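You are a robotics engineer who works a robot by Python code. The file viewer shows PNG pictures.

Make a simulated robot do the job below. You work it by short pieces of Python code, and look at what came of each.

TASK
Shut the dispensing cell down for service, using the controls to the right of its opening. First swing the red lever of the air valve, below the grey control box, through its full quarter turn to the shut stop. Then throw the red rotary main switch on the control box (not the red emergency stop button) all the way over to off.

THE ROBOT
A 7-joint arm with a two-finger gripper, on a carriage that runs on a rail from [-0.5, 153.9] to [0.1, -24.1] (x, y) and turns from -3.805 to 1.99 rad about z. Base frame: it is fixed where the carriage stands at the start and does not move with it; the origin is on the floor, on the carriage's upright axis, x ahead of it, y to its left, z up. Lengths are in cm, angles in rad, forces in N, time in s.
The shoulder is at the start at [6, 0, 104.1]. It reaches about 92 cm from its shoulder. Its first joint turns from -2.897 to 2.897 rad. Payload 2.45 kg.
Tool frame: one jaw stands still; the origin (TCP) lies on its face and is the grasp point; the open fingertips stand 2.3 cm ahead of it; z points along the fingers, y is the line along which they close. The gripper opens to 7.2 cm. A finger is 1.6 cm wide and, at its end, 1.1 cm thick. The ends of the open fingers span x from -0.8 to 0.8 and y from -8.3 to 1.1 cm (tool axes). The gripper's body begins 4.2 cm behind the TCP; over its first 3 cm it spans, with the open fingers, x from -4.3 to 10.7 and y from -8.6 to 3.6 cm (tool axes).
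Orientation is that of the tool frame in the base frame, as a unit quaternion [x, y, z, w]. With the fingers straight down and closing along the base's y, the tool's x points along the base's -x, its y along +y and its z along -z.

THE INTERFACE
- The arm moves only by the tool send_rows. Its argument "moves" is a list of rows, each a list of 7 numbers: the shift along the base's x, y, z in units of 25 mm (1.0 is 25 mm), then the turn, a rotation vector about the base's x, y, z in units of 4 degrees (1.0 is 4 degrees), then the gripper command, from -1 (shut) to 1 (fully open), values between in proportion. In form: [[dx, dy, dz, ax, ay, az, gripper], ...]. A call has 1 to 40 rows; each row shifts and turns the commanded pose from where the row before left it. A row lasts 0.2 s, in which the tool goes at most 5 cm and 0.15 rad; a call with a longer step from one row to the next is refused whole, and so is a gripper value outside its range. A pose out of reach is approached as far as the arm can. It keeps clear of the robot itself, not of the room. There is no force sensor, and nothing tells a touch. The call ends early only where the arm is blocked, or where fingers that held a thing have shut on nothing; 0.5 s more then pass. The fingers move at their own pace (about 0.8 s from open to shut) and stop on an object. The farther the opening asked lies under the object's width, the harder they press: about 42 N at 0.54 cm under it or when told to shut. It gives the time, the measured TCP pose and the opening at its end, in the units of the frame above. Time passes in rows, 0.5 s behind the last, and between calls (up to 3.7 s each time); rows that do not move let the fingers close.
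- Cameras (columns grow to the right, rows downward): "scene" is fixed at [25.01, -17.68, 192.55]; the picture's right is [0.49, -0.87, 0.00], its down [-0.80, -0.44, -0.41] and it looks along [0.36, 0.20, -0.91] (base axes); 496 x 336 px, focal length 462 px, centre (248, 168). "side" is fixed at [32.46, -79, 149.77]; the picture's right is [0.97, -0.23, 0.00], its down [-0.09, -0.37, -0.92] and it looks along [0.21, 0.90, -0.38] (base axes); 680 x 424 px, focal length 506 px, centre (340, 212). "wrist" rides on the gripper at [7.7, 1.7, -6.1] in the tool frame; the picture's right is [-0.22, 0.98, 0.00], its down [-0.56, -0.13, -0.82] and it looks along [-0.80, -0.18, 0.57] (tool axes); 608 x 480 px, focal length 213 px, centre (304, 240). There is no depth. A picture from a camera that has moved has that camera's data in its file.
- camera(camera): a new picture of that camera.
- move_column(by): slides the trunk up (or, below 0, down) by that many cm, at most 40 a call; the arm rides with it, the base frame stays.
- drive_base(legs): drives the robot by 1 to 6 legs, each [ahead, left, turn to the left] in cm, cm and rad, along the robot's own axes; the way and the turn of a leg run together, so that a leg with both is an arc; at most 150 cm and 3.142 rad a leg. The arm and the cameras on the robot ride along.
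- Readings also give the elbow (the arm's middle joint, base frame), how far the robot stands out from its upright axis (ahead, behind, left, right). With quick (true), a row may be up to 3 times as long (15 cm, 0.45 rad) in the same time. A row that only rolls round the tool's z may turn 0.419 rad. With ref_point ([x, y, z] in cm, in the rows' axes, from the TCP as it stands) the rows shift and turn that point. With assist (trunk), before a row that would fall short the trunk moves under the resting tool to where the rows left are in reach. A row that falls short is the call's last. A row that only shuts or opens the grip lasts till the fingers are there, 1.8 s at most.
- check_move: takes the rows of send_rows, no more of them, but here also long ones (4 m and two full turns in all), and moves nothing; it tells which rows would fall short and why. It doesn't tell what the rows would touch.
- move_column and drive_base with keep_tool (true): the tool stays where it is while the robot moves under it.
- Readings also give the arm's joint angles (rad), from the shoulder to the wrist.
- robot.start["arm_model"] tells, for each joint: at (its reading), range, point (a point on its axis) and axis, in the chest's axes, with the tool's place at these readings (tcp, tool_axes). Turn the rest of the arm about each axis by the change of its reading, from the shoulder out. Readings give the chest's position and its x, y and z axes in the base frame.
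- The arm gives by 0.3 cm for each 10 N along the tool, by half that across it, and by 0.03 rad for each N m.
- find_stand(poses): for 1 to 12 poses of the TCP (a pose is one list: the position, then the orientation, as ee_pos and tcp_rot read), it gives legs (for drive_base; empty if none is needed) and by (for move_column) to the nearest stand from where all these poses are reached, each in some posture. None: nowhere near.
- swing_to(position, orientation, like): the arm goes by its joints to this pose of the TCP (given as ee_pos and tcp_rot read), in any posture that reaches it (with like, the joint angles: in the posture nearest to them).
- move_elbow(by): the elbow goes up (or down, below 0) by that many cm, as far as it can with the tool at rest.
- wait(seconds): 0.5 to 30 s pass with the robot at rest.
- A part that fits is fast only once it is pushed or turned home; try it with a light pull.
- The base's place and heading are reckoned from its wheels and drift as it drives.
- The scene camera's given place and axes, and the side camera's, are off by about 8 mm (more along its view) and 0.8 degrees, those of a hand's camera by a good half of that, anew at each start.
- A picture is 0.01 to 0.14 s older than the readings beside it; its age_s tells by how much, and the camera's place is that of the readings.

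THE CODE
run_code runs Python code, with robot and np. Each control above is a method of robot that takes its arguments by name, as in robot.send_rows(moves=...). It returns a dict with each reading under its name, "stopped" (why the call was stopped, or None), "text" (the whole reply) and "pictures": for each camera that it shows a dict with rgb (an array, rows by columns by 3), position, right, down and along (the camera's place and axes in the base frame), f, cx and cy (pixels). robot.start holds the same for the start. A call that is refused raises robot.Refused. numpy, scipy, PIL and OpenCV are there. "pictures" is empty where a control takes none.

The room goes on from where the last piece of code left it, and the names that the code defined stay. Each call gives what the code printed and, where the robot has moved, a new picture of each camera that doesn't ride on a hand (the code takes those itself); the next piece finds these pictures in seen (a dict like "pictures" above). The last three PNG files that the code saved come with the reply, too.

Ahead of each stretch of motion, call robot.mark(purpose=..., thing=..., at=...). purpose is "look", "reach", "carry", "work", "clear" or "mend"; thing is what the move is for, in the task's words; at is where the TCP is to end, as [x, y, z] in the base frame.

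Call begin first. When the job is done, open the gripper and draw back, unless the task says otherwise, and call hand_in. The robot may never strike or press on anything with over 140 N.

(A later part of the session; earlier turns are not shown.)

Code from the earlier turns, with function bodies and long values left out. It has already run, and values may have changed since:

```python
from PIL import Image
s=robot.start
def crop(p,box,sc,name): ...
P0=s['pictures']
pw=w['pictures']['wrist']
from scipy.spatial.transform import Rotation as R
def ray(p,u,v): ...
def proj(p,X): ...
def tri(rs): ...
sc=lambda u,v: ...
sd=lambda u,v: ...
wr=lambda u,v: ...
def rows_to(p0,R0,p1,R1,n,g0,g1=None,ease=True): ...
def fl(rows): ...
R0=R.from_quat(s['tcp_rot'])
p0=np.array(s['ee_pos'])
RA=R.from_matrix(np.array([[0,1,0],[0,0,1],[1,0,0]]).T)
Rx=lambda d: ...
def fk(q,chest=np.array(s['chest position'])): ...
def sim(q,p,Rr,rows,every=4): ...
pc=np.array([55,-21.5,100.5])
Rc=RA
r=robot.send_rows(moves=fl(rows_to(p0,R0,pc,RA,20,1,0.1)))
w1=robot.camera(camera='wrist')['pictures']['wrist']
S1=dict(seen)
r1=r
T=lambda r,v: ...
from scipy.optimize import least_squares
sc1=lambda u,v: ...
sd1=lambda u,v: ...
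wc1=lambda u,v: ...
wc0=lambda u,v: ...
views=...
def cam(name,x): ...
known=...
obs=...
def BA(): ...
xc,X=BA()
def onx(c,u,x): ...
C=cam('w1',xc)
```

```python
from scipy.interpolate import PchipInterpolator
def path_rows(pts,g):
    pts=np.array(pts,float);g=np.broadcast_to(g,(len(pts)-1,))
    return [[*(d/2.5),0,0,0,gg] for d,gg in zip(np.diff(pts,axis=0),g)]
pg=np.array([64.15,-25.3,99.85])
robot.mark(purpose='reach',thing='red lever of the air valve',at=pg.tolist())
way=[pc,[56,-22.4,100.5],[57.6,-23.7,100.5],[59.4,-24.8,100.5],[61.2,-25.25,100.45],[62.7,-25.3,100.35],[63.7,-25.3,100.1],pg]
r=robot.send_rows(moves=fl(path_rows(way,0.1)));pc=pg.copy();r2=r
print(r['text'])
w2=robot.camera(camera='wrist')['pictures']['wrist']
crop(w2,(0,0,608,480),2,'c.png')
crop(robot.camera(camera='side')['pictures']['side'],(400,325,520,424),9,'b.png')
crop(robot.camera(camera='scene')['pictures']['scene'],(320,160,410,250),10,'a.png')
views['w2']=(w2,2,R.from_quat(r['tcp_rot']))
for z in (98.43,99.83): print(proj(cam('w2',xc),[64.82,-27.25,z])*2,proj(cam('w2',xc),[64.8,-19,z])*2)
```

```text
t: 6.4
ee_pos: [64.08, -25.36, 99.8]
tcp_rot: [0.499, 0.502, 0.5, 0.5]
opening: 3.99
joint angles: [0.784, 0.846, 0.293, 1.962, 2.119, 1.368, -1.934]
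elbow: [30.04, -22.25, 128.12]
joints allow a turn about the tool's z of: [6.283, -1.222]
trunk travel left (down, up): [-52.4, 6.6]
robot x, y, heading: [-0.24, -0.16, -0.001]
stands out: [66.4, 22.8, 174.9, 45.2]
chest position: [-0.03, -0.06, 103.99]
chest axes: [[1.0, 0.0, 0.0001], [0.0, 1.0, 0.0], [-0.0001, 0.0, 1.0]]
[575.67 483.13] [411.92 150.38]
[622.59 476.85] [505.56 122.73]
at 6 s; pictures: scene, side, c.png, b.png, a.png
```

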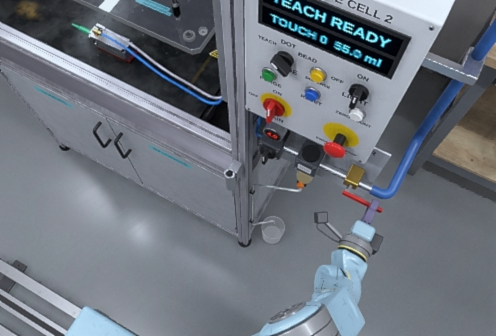

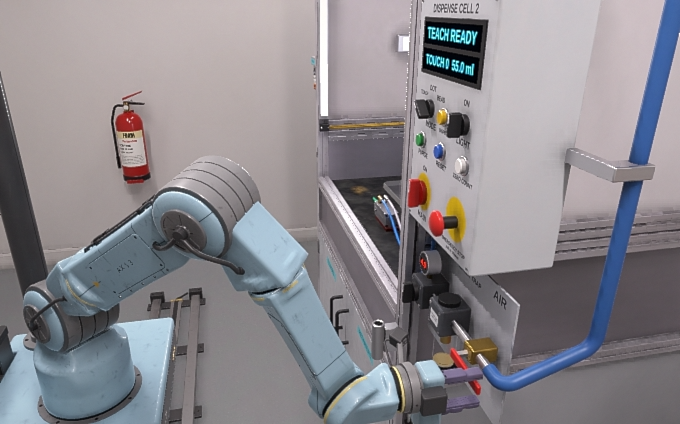

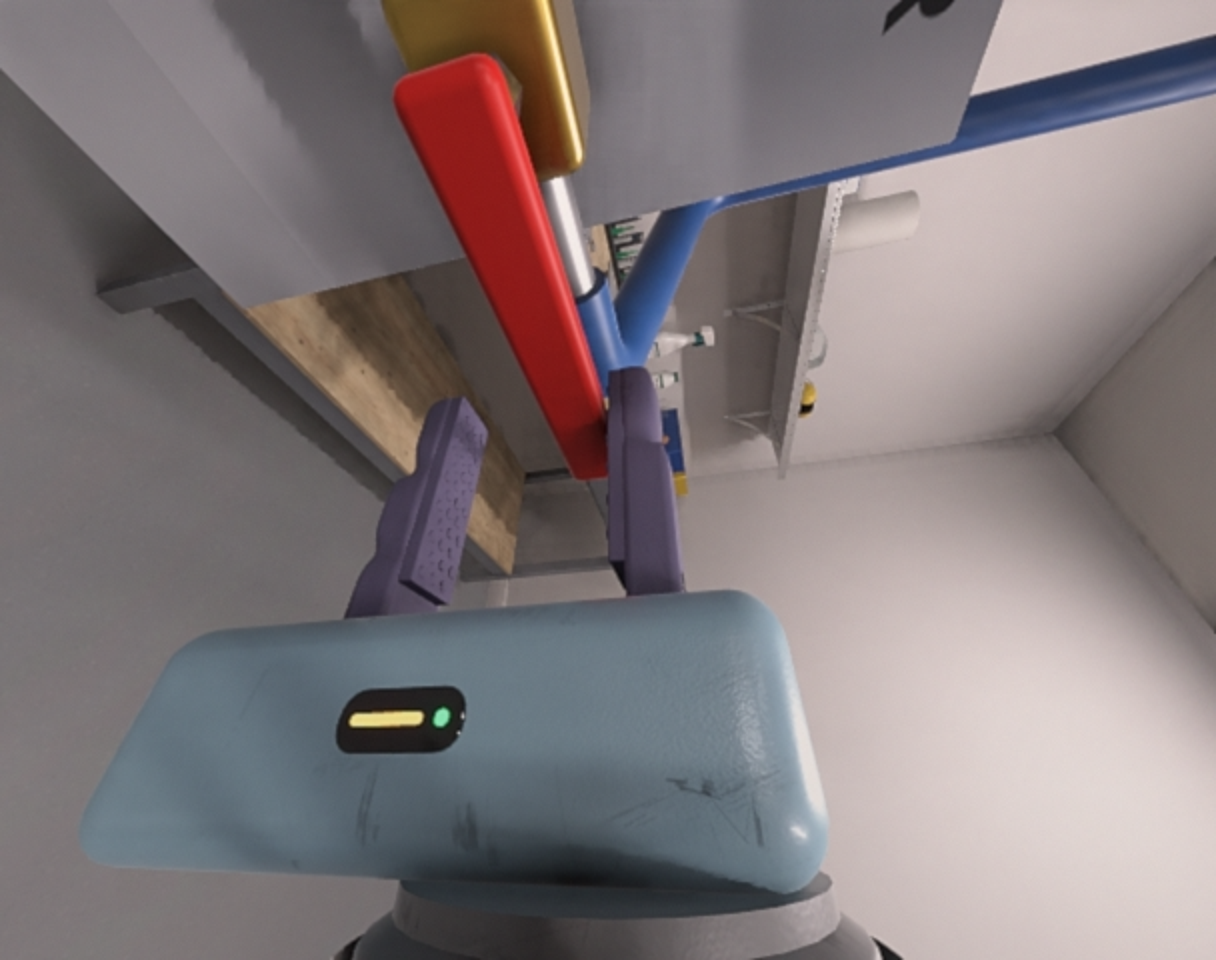

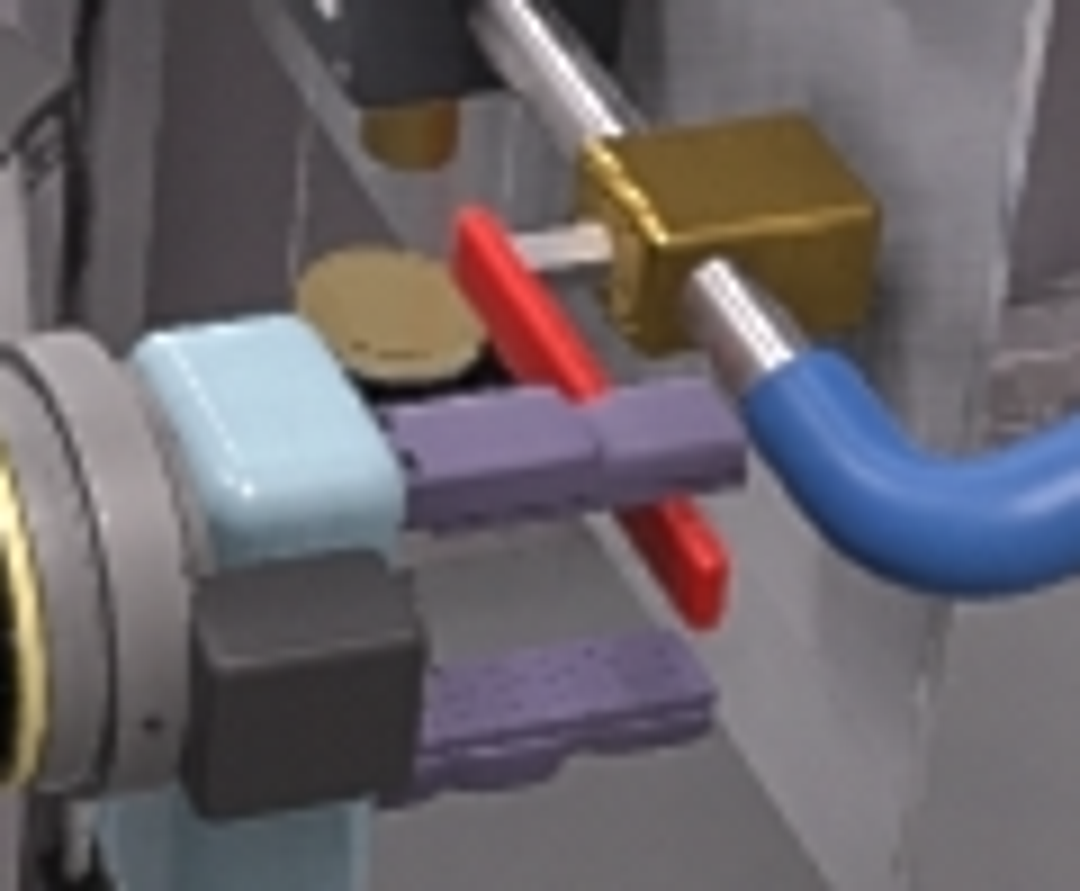

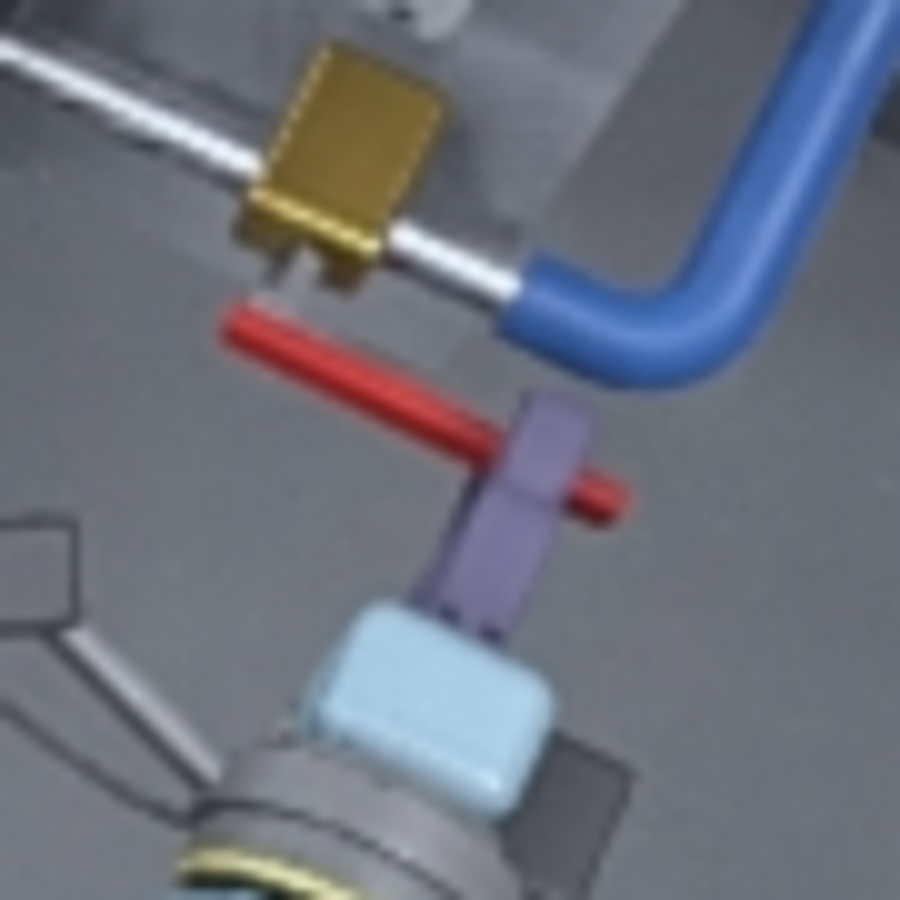

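```python
piv=np.array([65.1,-18.95,99.13])
def arc(p,c,degs,g):
    rows=[];p=np.array(p,float)
    for d in degs:
        n=c+Rx(d).apply(p-c);rows.append([*((n-p)/2.5),d/4,0,0,g]);p=n
    return rows,p
robot.mark(purpose='work',thing='red lever of the air valve',at=arc(pc,piv,[90],-1)[1].round(1).tolist())
rows,pc=arc(pc,piv,[3,4],-1);Rc=Rx(7)*Rc
r=robot.send_rows(moves=fl([[0,0,0,0,0,0,-1]]+rows));r3=r
print(r['text'],pc,np.degrees((R.from_quat(r['tcp_rot'])*RA.inv()).as_rotvec()))
def look(bs=(400,325,520,424),bc=(320,160,410,250)):
    w=robot.camera(camera='wrist')['pictures']['wrist']
    crop(w,(0,0,608,480),2,'c.png')
    crop(robot.camera(camera='side')['pictures']['side'],bs,8,'b.png')
    crop(robot.camera(camera='scene')['pictures']['scene'],bc,8,'a.png')
    return w
w3=look()
```

```text
t: 8.2
ee_pos: [64.02, -25.32, 99.13]
tcp_rot: [0.528, 0.471, 0.528, 0.47]
opening: 1.56
joint angles: [0.798, 0.867, 0.311, 1.958, 2.117, 1.37, -1.84]
elbow: [30.04, -23.01, 127.41]
joints allow a turn about the tool's z of: [6.109, -1.396]
trunk travel left (down, up): [-52.4, 6.6]
robot x, y, heading: [-0.24, -0.16, -0.001]
stands out: [66.4, 22.8, 174.9, 45.2]
chest position: [-0.01, -0.07, 103.99]
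chest axes: [[1.0, -0.0001, -0.0001], [0.0001, 1.0, 0.0001], [0.0001, -0.0001, 1.0]] [ 64.15 -25.34  99.07] [6.59 0.06 0.06]
at 8 s; pictures: scene, side, c.png, b.png, a.png
```

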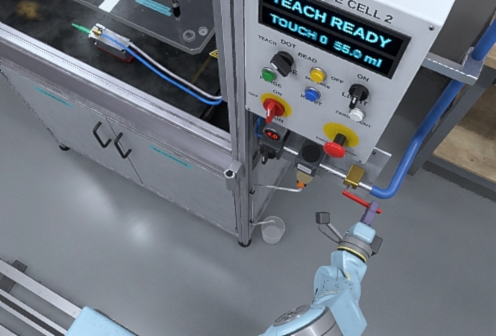

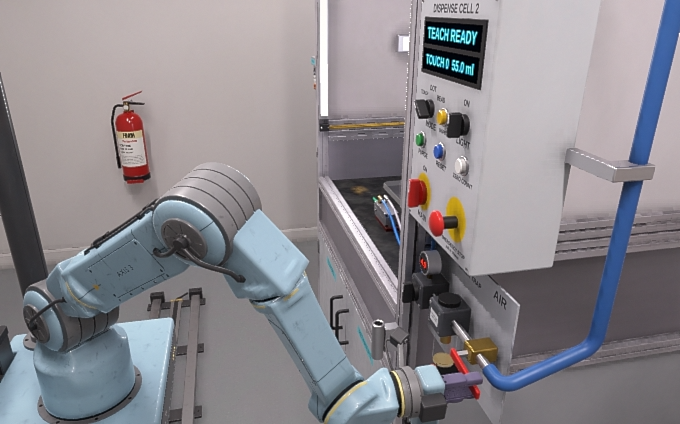

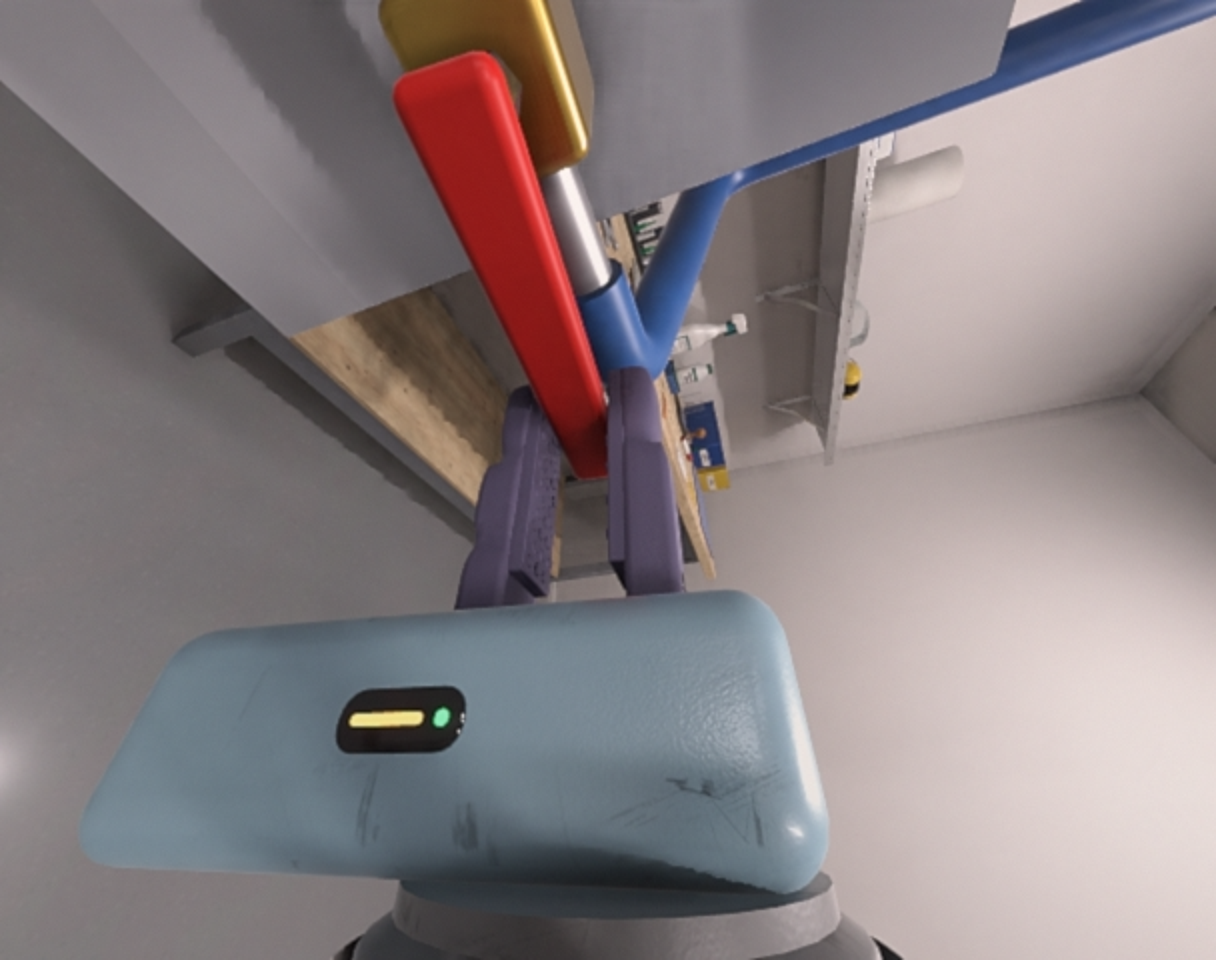

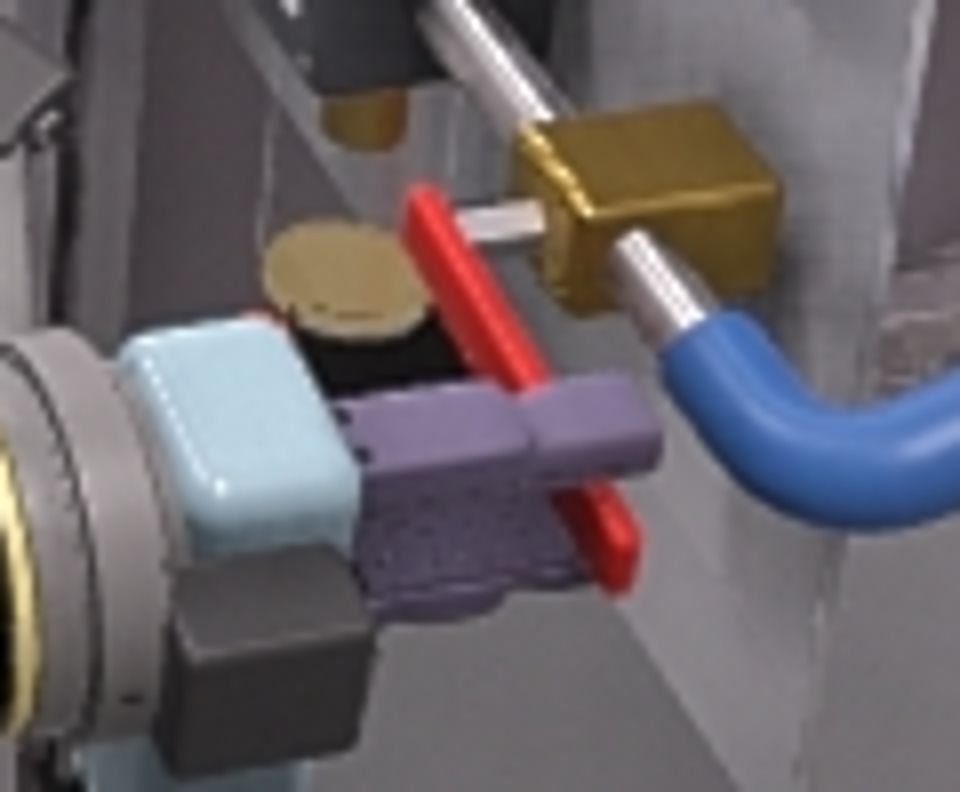

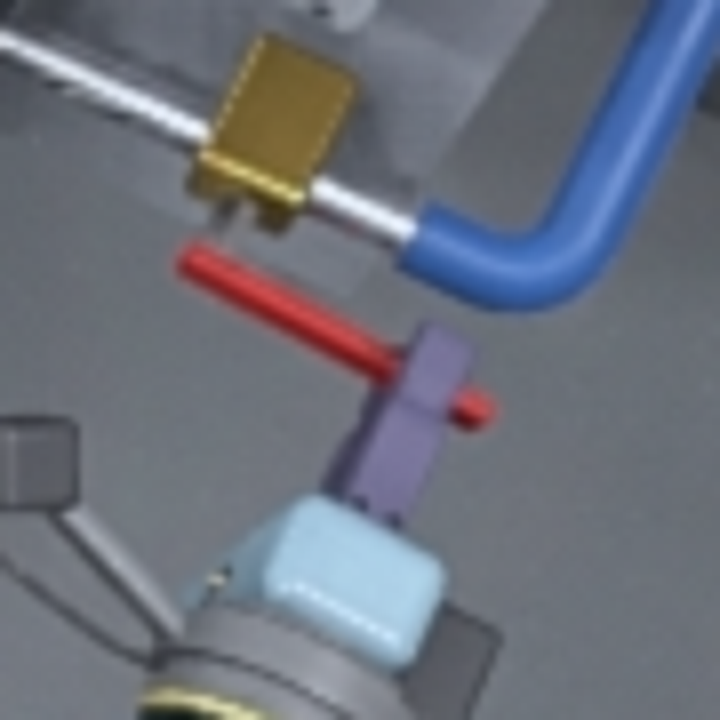

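```python
degs=[4,6,7,7,7,7,7,7,7,7,6,5,4,2.5,2]
print(7+sum(degs))
rows,pn=arc(pc,piv,degs,-1)
r=robot.send_rows(moves=fl(rows));r4=r;pc=pn;Rc=Rx(sum(degs))*Rc
print(r['text'],pc,np.degrees((R.from_quat(r['tcp_rot'])*RA.inv()).as_rotvec()))
w4=look()
views['w4']=(w4,2,R.from_quat(r['tcp_rot']))
```

```text
92.5
t: 11.6
ee_pos: [64.08, -19.73, 92.66]
tcp_rot: [0.709, -0.006, 0.705, -0.008]
opening: 1.56
joint angles: [0.955, 1.112, 0.654, 2.018, 2.192, 1.353, -0.785]
elbow: [29.68, -29.58, 119.12]
joints allow a turn about the tool's z of: [5.061, -4.014]
trunk travel left (down, up): [-52.4, 6.6]
robot x, y, heading: [-0.24, -0.17, -0.001]
stands out: [66.4, 22.8, 174.9, 45.2]
chest position: [-0.0, -0.11, 104.03]
chest axes: [[1.0, -0.0003, -0.0002], [0.0003, 1.0, 0.0005], [0.0002, -0.0005, 1.0]] [ 64.15 -19.39  92.75] [91.13  0.38 -0.13]
at 12 s; pictures: scene, side, c.png, b.png, a.png
```

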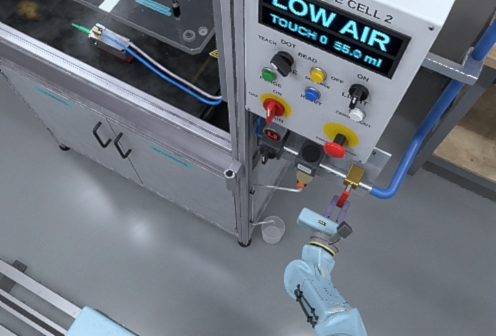

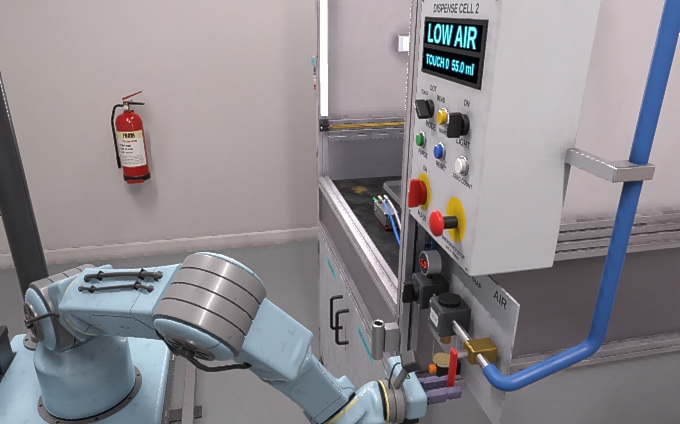

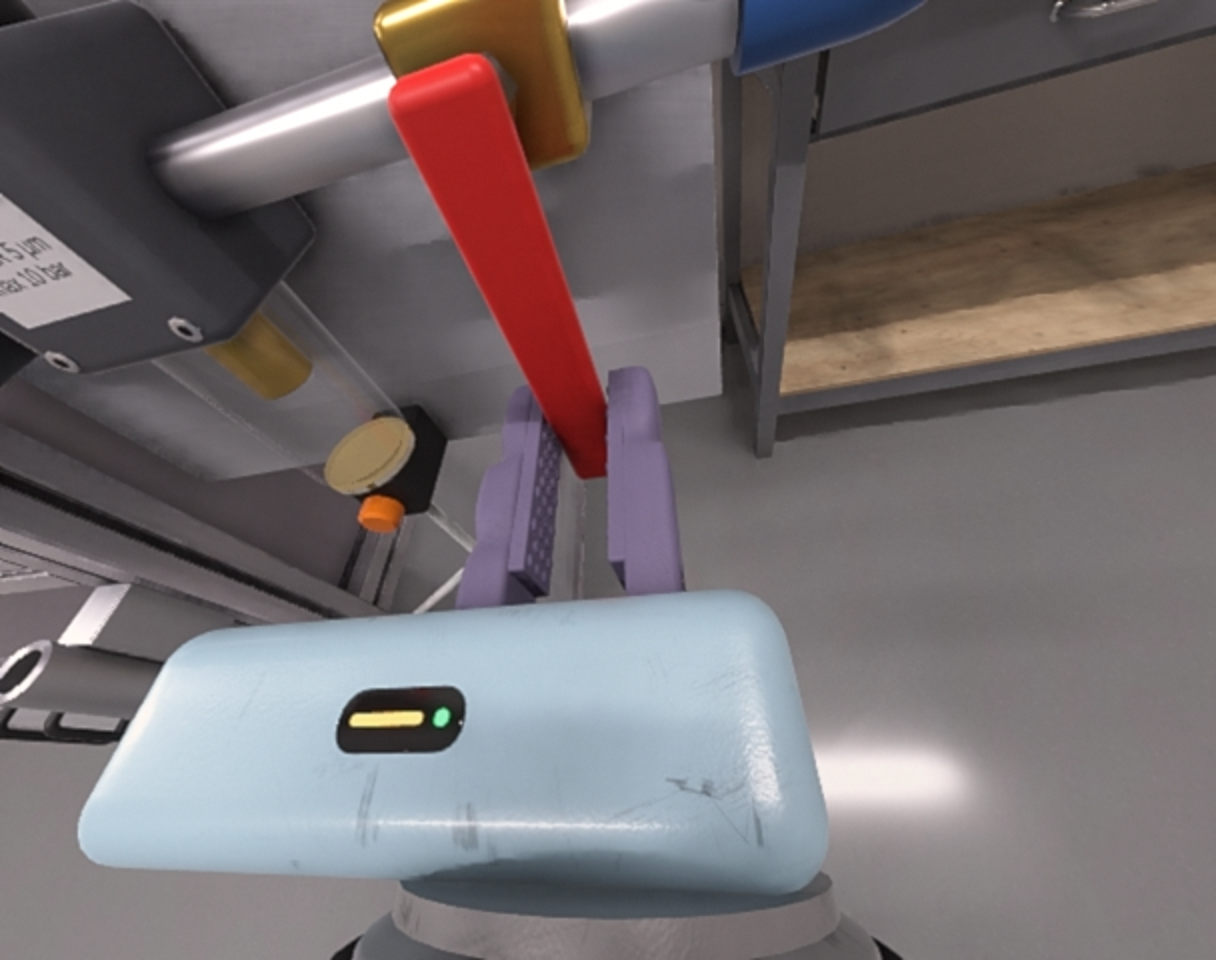

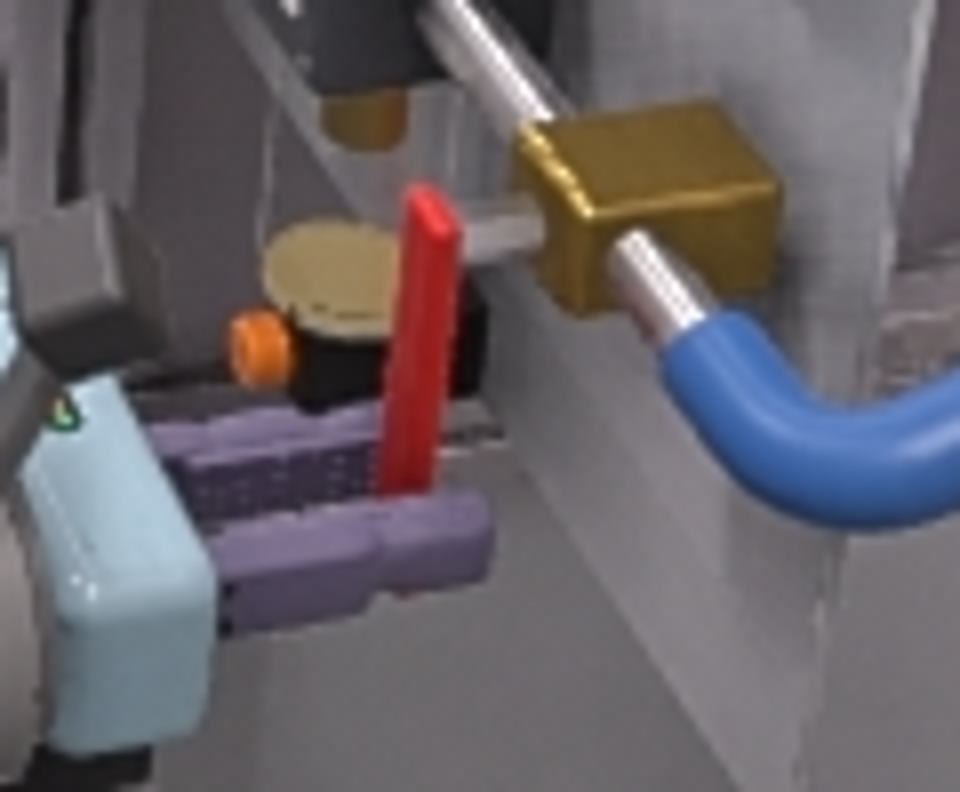

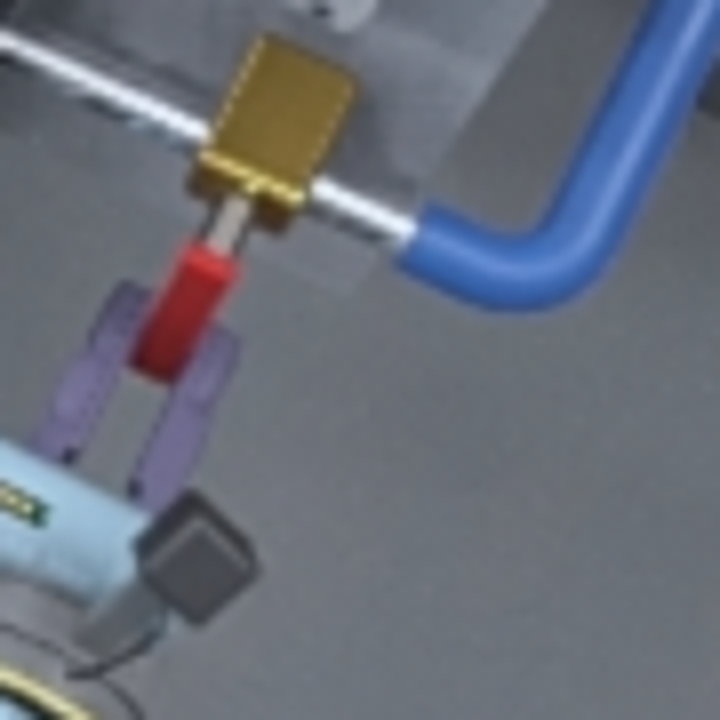

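```python
import cv2
def rectify(name,xpl,yc,zc,half=10,pp=40):
    C=cam(name,xc);n=int(2*half*pp)
    yy,zz=np.meshgrid(yc+half-(np.arange(n)+.5)/pp,zc+half-(np.arange(n)+.5)/pp)
    D=np.stack([np.full_like(yy,xpl),yy,zz],-1)-C['position'];z=np.maximum(D@C['along'],1e-3)
    u=C['cx']+C['f']*(D@C['right'])/z-.5;v=C['cy']+C['f']*(D@C['down'])/z-.5
    return cv2.remap(np.asarray(C['rgb']).astype(np.uint8),u.astype(np.float32),v.astype(np.float32),cv2.INTER_CUBIC)
def red(im):
    im=im.astype(int);return (im[...,0]>90)&(im[...,0]>2*im[...,1])&(im[...,0]>2*im[...,2])
a=rectify('w2',64.8,-18.95,99.13);b=rectify('w4',64.8,-18.95,99.13)
m=red(a);cs=np.arange(410,590);print('start',np.degrees(np.arctan(np.polyfit(cs,[np.nonzero(m[:,c])[0].mean() for c in cs],1)[0])))
m=red(b);print('now',90-np.degrees(np.arctan(np.polyfit(cs,[np.nonzero(m[c,300:500])[0].mean() for c in cs],1)[0])))
Image.fromarray(np.hstack([a,b])).save('c.png')
print(r['text'])
```

```text
start 0.9451670641522831
now 90.61627447307204
t: 11.6
ee_pos: [64.08, -19.73, 92.66]
tcp_rot: [0.709, -0.006, 0.705, -0.008]
opening: 1.56
joint angles: [0.955, 1.112, 0.654, 2.018, 2.192, 1.353, -0.785]
elbow: [29.68, -29.58, 119.12]
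joints allow a turn about the tool's z of: [5.061, -4.014]
trunk travel left (down, up): [-52.4, 6.6]
robot x, y, heading: [-0.24, -0.17, -0.001]
stands out: [66.4, 22.8, 174.9, 45.2]
chest position: [-0.0, -0.11, 104.03]
chest axes: [[1.0, -0.0003, -0.0002], [0.0003, 1.0, 0.0005], [0.0002, -0.0005, 1.0]]
at 12 s; pictures: c.png
```

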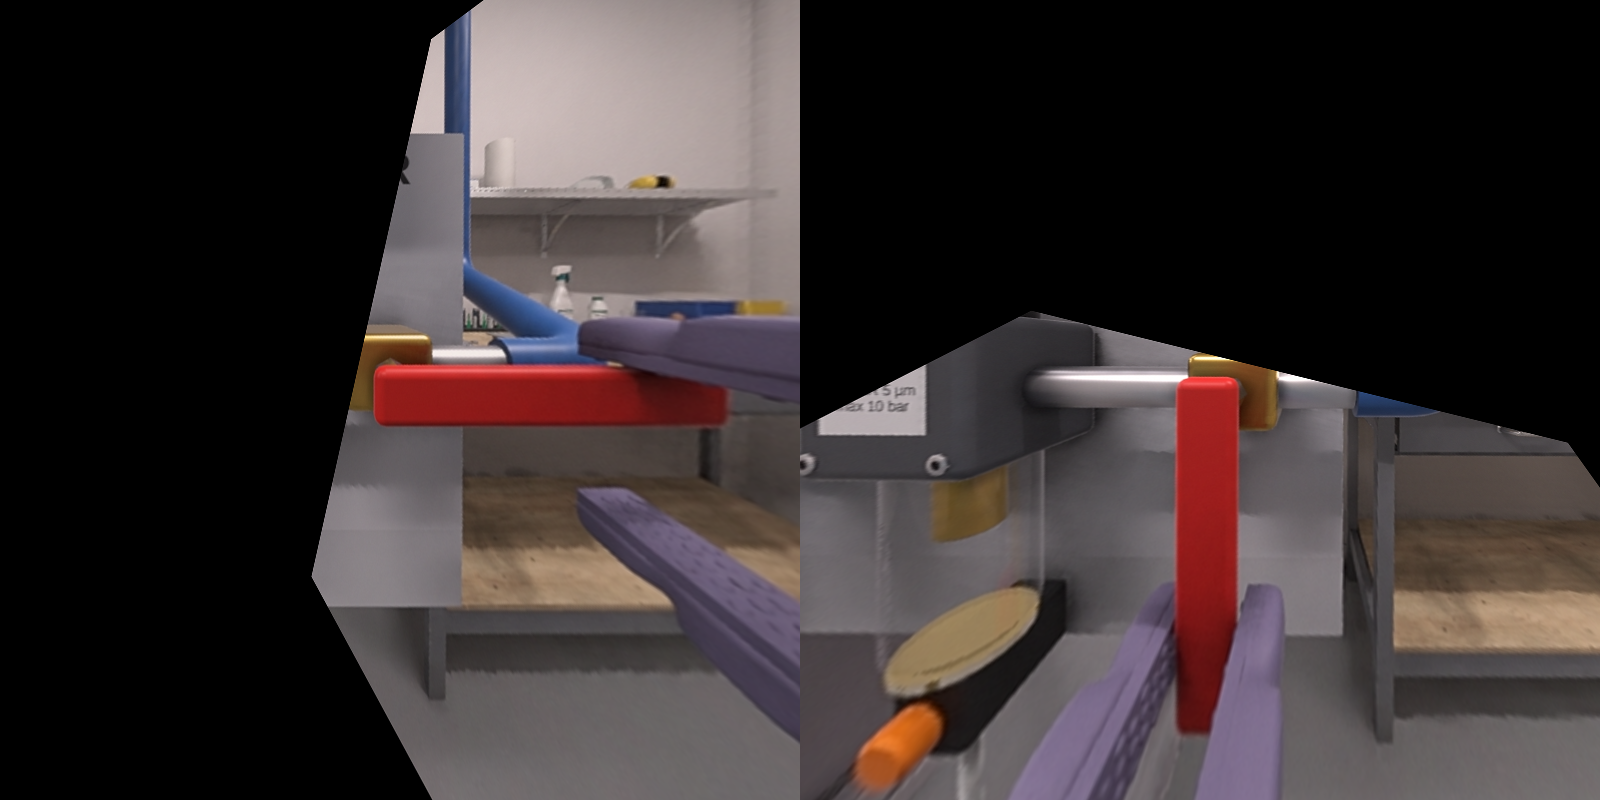

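```python
print('holder',tri([ray(cam('sc',xc),229,172),ray(cam('sd',xc),378,323)]))
from scipy.interpolate import CubicSpline
g=0.1
way=[pc,[63.5,-20.1,92.75],[61.8,-20.3,92.8],[59.6,-20.2,93.2]]
rowsA=[[0,0,0,0,0,0,g]]+path_rows(way,g)
ps=np.array([56,-2.2,117.3])
B=np.array([way[-1],[52.5,-19.5,95],[52.5,-5,113],ps])
t=np.linspace(0,1,13);t=np.interp(t,[0,.15,.8,.92,1],[0,.16,.86,.96,1])[:,None]
cur=(1-t)**3*B[0]+3*(1-t)**2*t*B[1]+3*(1-t)*t**2*B[2]+t**3*B[3]
rowsB=path_rows(cur,g)
for q in rowsB:q[3]=-2.5/4/len(rowsB)
print(np.linalg.norm(np.diff(cur,axis=0),axis=1))
chk=robot.check_move(moves=fl(rowsA+rowsB))['text'];print(chk)
assert 'every row' in chk
robot.mark(purpose='clear',thing='red lever of the air valve',at=way[-1])
r=robot.send_rows(moves=fl(rowsA));print(r['ee_pos'],r['opening'],r['stopped'])
assert r['stopped'] is None
robot.mark(purpose='reach',thing='red rotary main switch',at=ps.tolist())
r=robot.send_rows(moves=fl(rowsB));r5=r;pc=ps.copy();Rc=Rx(90)*RA
print(r['text'])
w5=look((360,140,490,250),(220,80,320,180))
views['w5']=(w5,2,R.from_quat(r['tcp_rot']))
```

```text
holder (array([61.61,  8.8 , 87.02]), [0.07, 0.07])
[1.99 2.3  2.75 3.14 3.43 3.57 3.57 3.42 3.11 2.44 1.71 0.87]
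every row is in reach
[59.63, -20.12, 93.33] 3.93 None
t: 16.1
ee_pos: [55.96, -2.2, 117.35]
tcp_rot: [0.706, 0.0, 0.708, -0.001]
opening: 3.93
joint angles: [0.901, 0.321, 0.969, 2.4, 2.855, 1.21, -0.62]
elbow: [17.78, -9.65, 141.94]
joints allow a turn about the tool's z of: [3.665, -2.618]
trunk travel left (down, up): [-52.4, 6.6]
robot x, y, heading: [-0.24, -0.16, -0.001]
stands out: [58.2, 22.8, 174.9, 45.2]
chest position: [-0.02, -0.08, 104.01]
chest axes: [[1.0, 0.0, 0.0], [0.0, 1.0, 0.0002], [0.0, -0.0002, 1.0]]
at 16 s; pictures: scene, side, c.png, b.png, a.png
```

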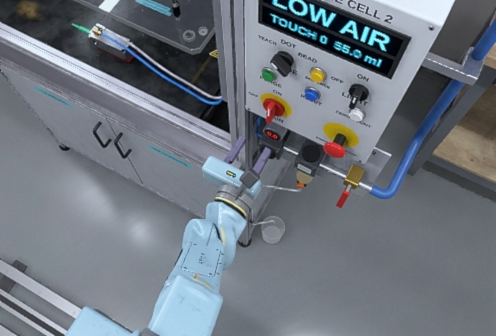

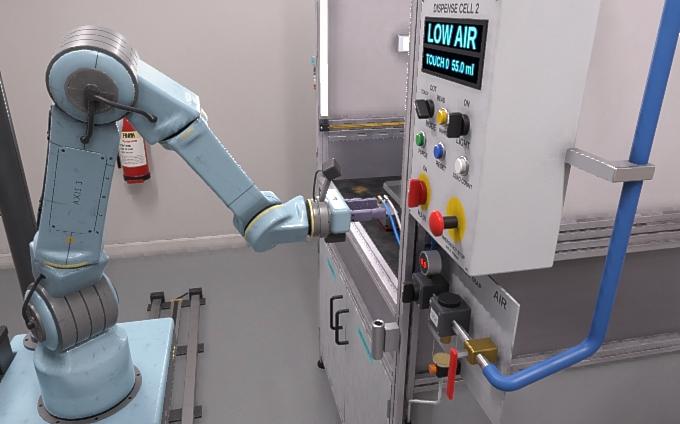

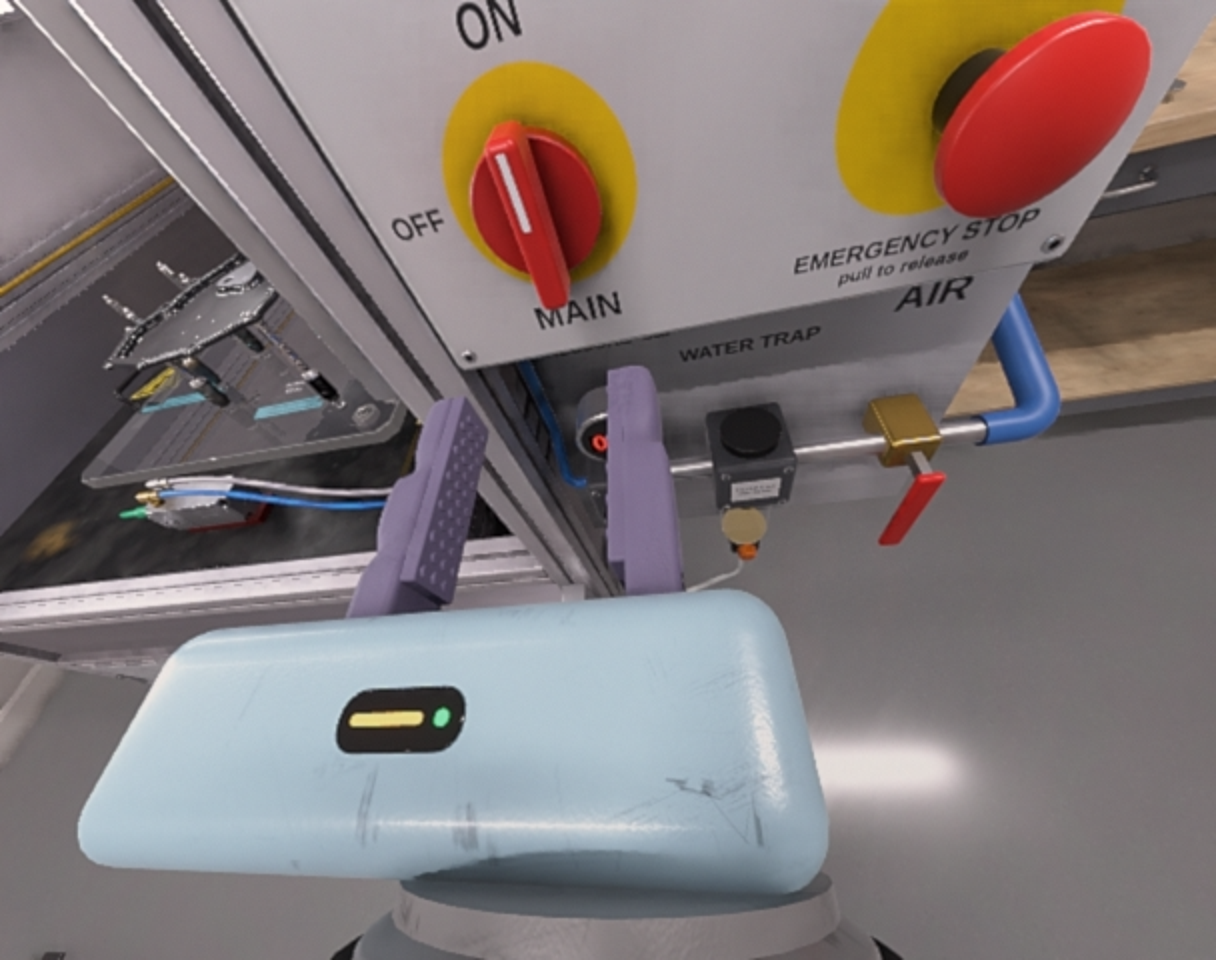

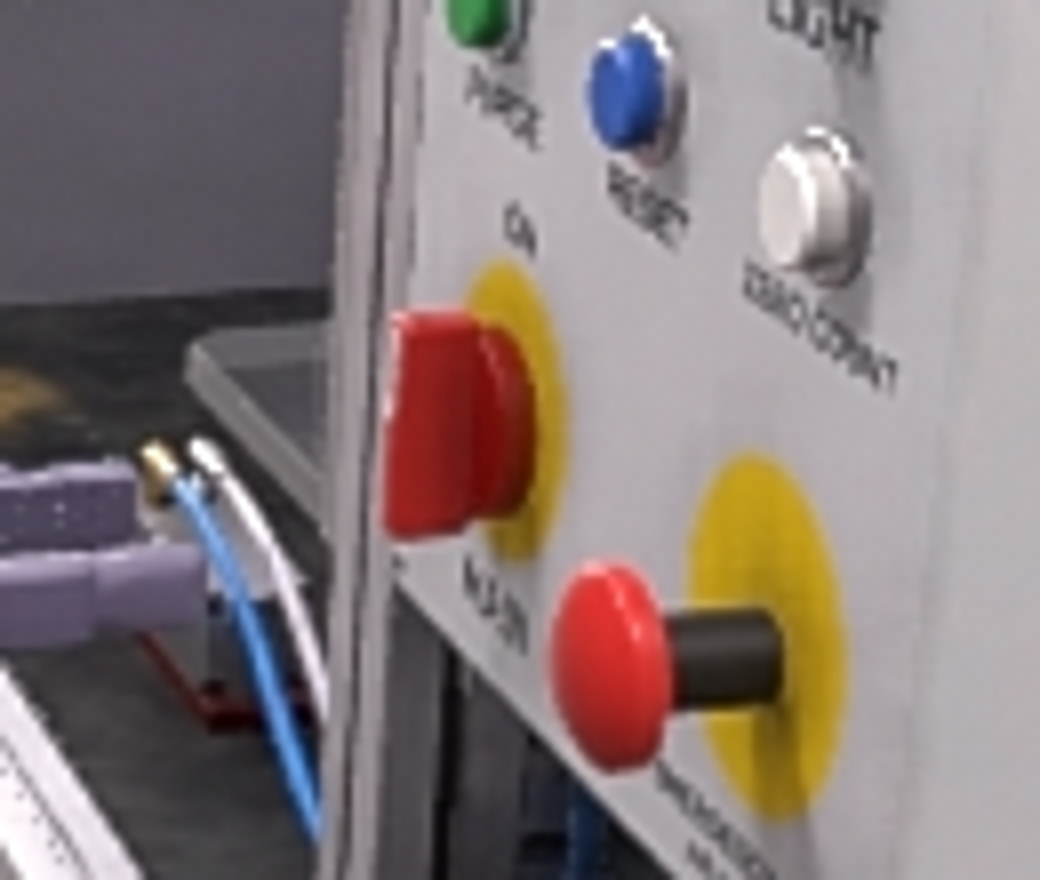

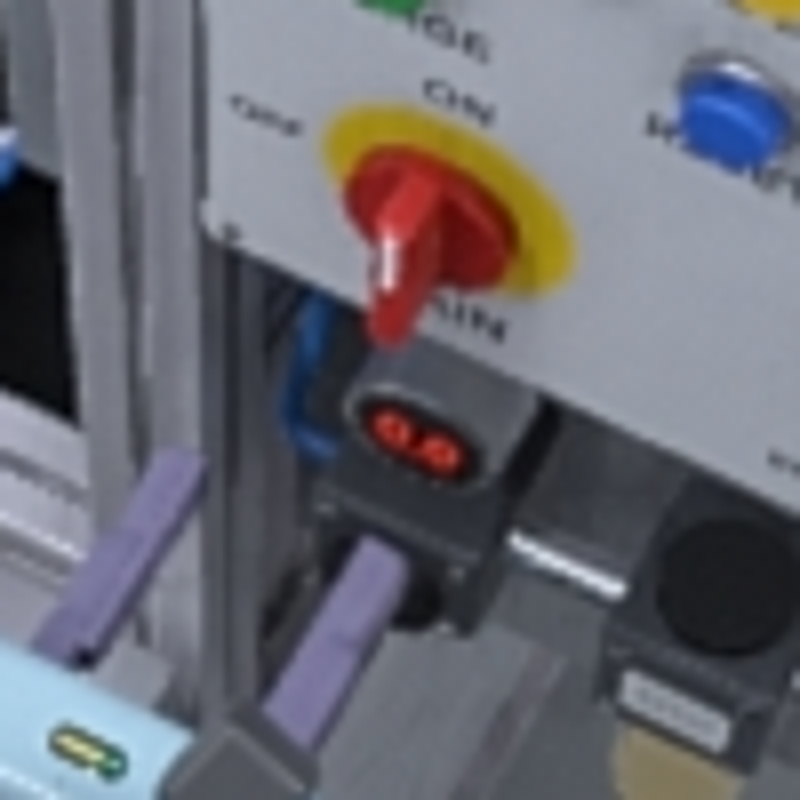

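```python
sd5=lambda u,v:(360+u/8,140+v/8); sc5=lambda u,v:(220+u/8,80+v/8)
obs['screw']['w5']=wr(1052,243)
obs['screwL']={'w5':wr(468,357),'sc':sc5(229,235),'sd':sd5(399,565),'w0':wc0(870,432)}
obs['main_top']={'w5':wr(503,143),'sc':sc5(392,232),'sd':sd5(397,320),'w0':wc0(773,577)}
obs['main_bot']={'w5':wr(555,307),'sc':sc5(384,343),'sd':sd5(392,535),'w0':wc0(748,476)}
obs['orange']['w5']=wr(748,553);obs['orange']['w4']=wr(379,520)
obs['hose']['w5']=wr(985,430)
obs['plate']['w2']=wr(955,140)
obs['platelow']={'w1':wr(372,276),'w2':wr(248,305),'w4':wr(722,393)}
obs['ON']={'w5':wr(489,22),'sc':sc5(459,102),'sd':sd5(520,230),'w0':wc0(778,670)}
obs['OFF']={'w5':wr(418,225),'sc':sc5(266,117),'w0':wc0(887,558)}
xc,X=BA()
ims=[]
for nm,xp in (('w5',66.0),('w5',65.2),('w5',63.35),('sd',66.0),('sd',65.2),('sc',65.2)):
    im=rectify(nm,xp,-0.3,119.7,5,50).copy()
    for k in range(0,500,50):
        im[k,::4]=(0,255,0) if k==250 else (0,0,255);im[::4,k]=(0,255,0) if k==250 else (0,0,255)
    ims.append(im)
Image.fromarray(np.vstack([np.hstack(ims[:3]),np.hstack(ims[3:])])).save('c.png')
def ony(c,u,y):
    o,d=ray(c,*u);return o+d*(y-o[1])/d[1]
for u in [(405,325),(478,322),(398,540),(466,532)]:print(ony(cam('sd',xc),sd5(*u),-0.85))
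```

```text
rms 0.6860041515104673 max 4.385877888669906 [-0.99  0.45  1.18 -0.14  1.08 -0.69  0.4   0.75  0.32  0.32 -0.46 -0.01
  0.83 -0.2  -1.27 -0.54  1.92 -0.05]
levtip [ 65.18 -27.25  99.1 ] [0.11 0.1  0.08]
levroot [ 65.12 -18.23  99.15] [0.11 0.05 0.06]
bodyface [ 67.61 -18.87  99.08] [0.12 0.06 0.07]
hose [ 68.43 -23.43  99.51] [0.1  0.07 0.11]
estop_y [ 66.16 -13.23 119.7 ] [0.16 0.14 0.16]
blue [ 65.35  -6.54 128.65] [0.23 0.13 0.21]
main_y [ 66.15  -0.14 119.7 ] [0.19 0.14 0.17]
main_top [ 63.38  -0.14 121.96] [0.19 0.08 0.07]
main_bot [ 63.56   0.05 116.94] [0.19 0.08 0.13]
boxcorner [ 66.1  -19.32 113.18] [0.1  0.05 0.08]
screw [ 66.   -18.44 113.95] [0.09 0.03 0.05]
orange [66.6  -8.5  87.64] [0.11 0.1  0.12]
plate [ 72.11 -23.46 110.11] [0.1  0.05 0.06]
gauge [ 67.35   0.51 104.93] [0.19 0.16 0.21]
screwL [ 65.95   5.55 113.92] [0.22 0.14 0.17]
platelow [ 72.63 -23.58  85.95] [0.3  0.1  0.24]
ON [ 66.05  -0.19 123.9 ] [0.17 0.07 0.05]
OFF [ 66.04   4.59 119.72] [0.23 0.13 0.11]
[ 63.27  -0.85 122.18]
[ 64.94  -0.85 122.13]
[ 63.41  -0.85 117.2 ]
[ 64.99  -0.85 117.25]
at 16 s; pictures: c.png
```

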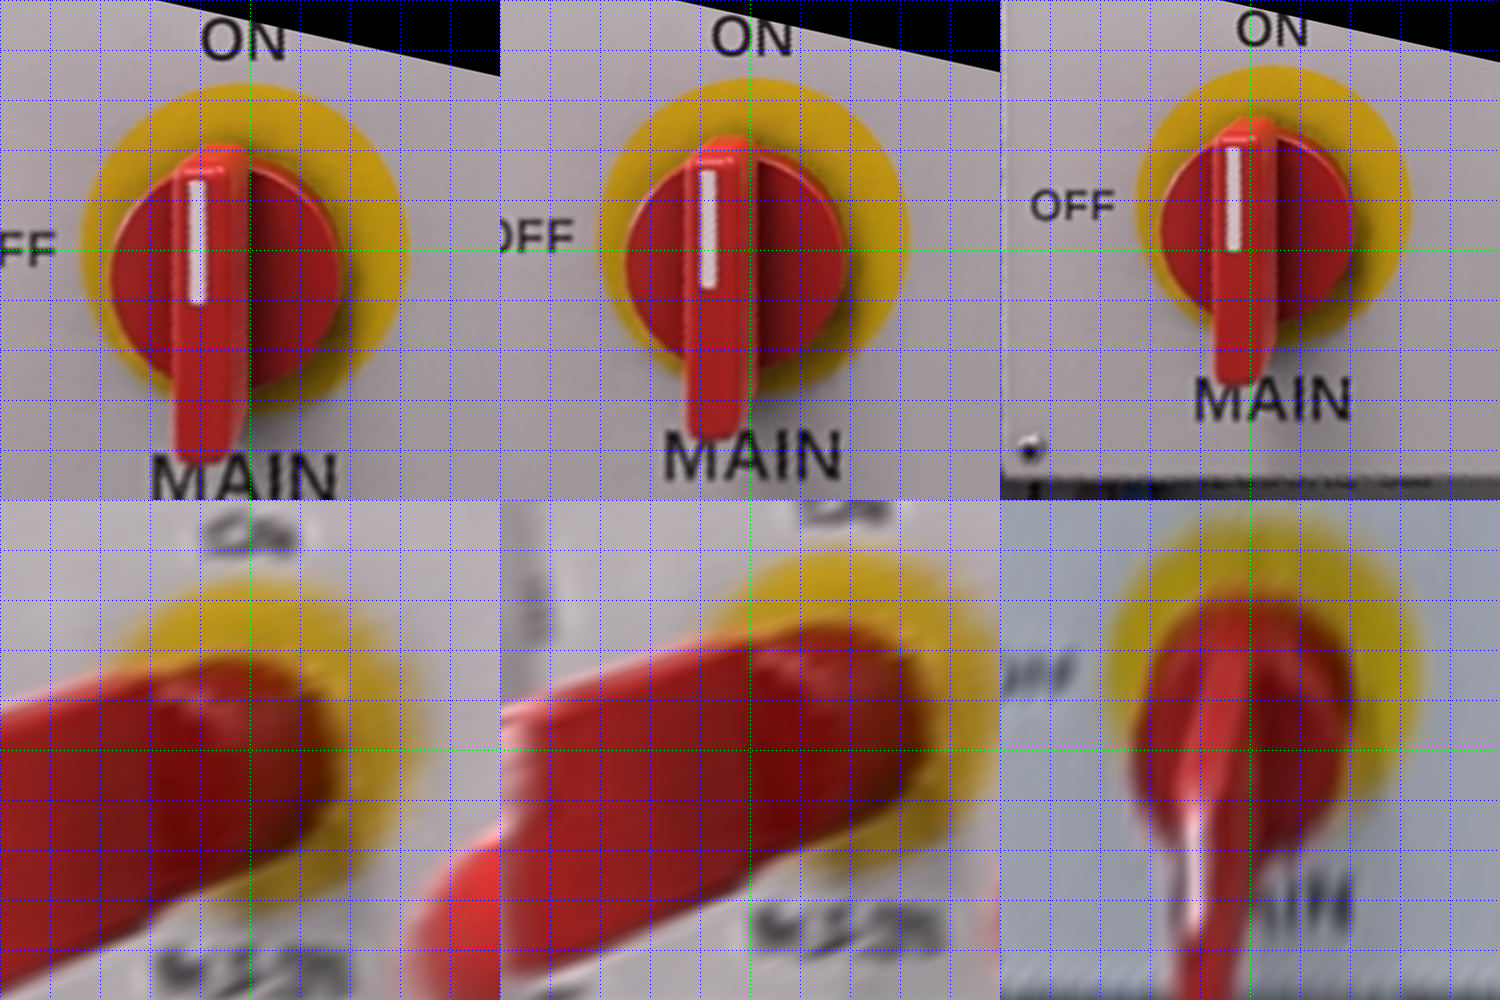

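```python
sw=np.array([64.2,0.0,119.5])
pg=np.array([62.5,-0.55,119.5])
way=[pc,[56.9,-1.9,117.9],[58.4,-1.5,118.7],[60,-1.25,119.3],[61.4,-1.1,119.5],[62.2,-0.85,119.5],pg]
rows=path_rows(way,-0.15)
chk=robot.check_move(moves=fl(rows+arc(pg,sw,[-8]*12,-1)[0]))['text'];print(chk)
assert 'every row' in chk
robot.mark(purpose='reach',thing='red rotary main switch',at=pg.tolist())
r=robot.send_rows(moves=fl(rows));r6=r;pc=pg.copy()
print(r['text'])
w6=look((360,140,490,250),(220,80,320,180))
views['w6']=(w6,2,R.from_quat(r['tcp_rot']))
```

```text
every row is in reach
t: 17.8
ee_pos: [62.36, -0.33, 119.51]
tcp_rot: [0.706, 0.0, 0.708, -0.001]
opening: 3.08
joint angles: [0.084, 0.276, 0.082, 2.18, 2.854, 1.037, -0.293]
elbow: [20.66, -1.11, 142.25]
joints allow a turn about the tool's z of: [3.316, -4.887]
trunk travel left (down, up): [-52.4, 6.6]
robot x, y, heading: [-0.24, -0.16, -0.001]
stands out: [64.7, 22.8, 174.9, 45.2]
chest position: [-0.02, -0.06, 104.04]
chest axes: [[1.0, 0.0, 0.0], [0.0, 1.0, 0.0], [0.0, 0.0, 1.0]]
at 18 s; pictures: scene, side, c.png, b.png, a.png
```

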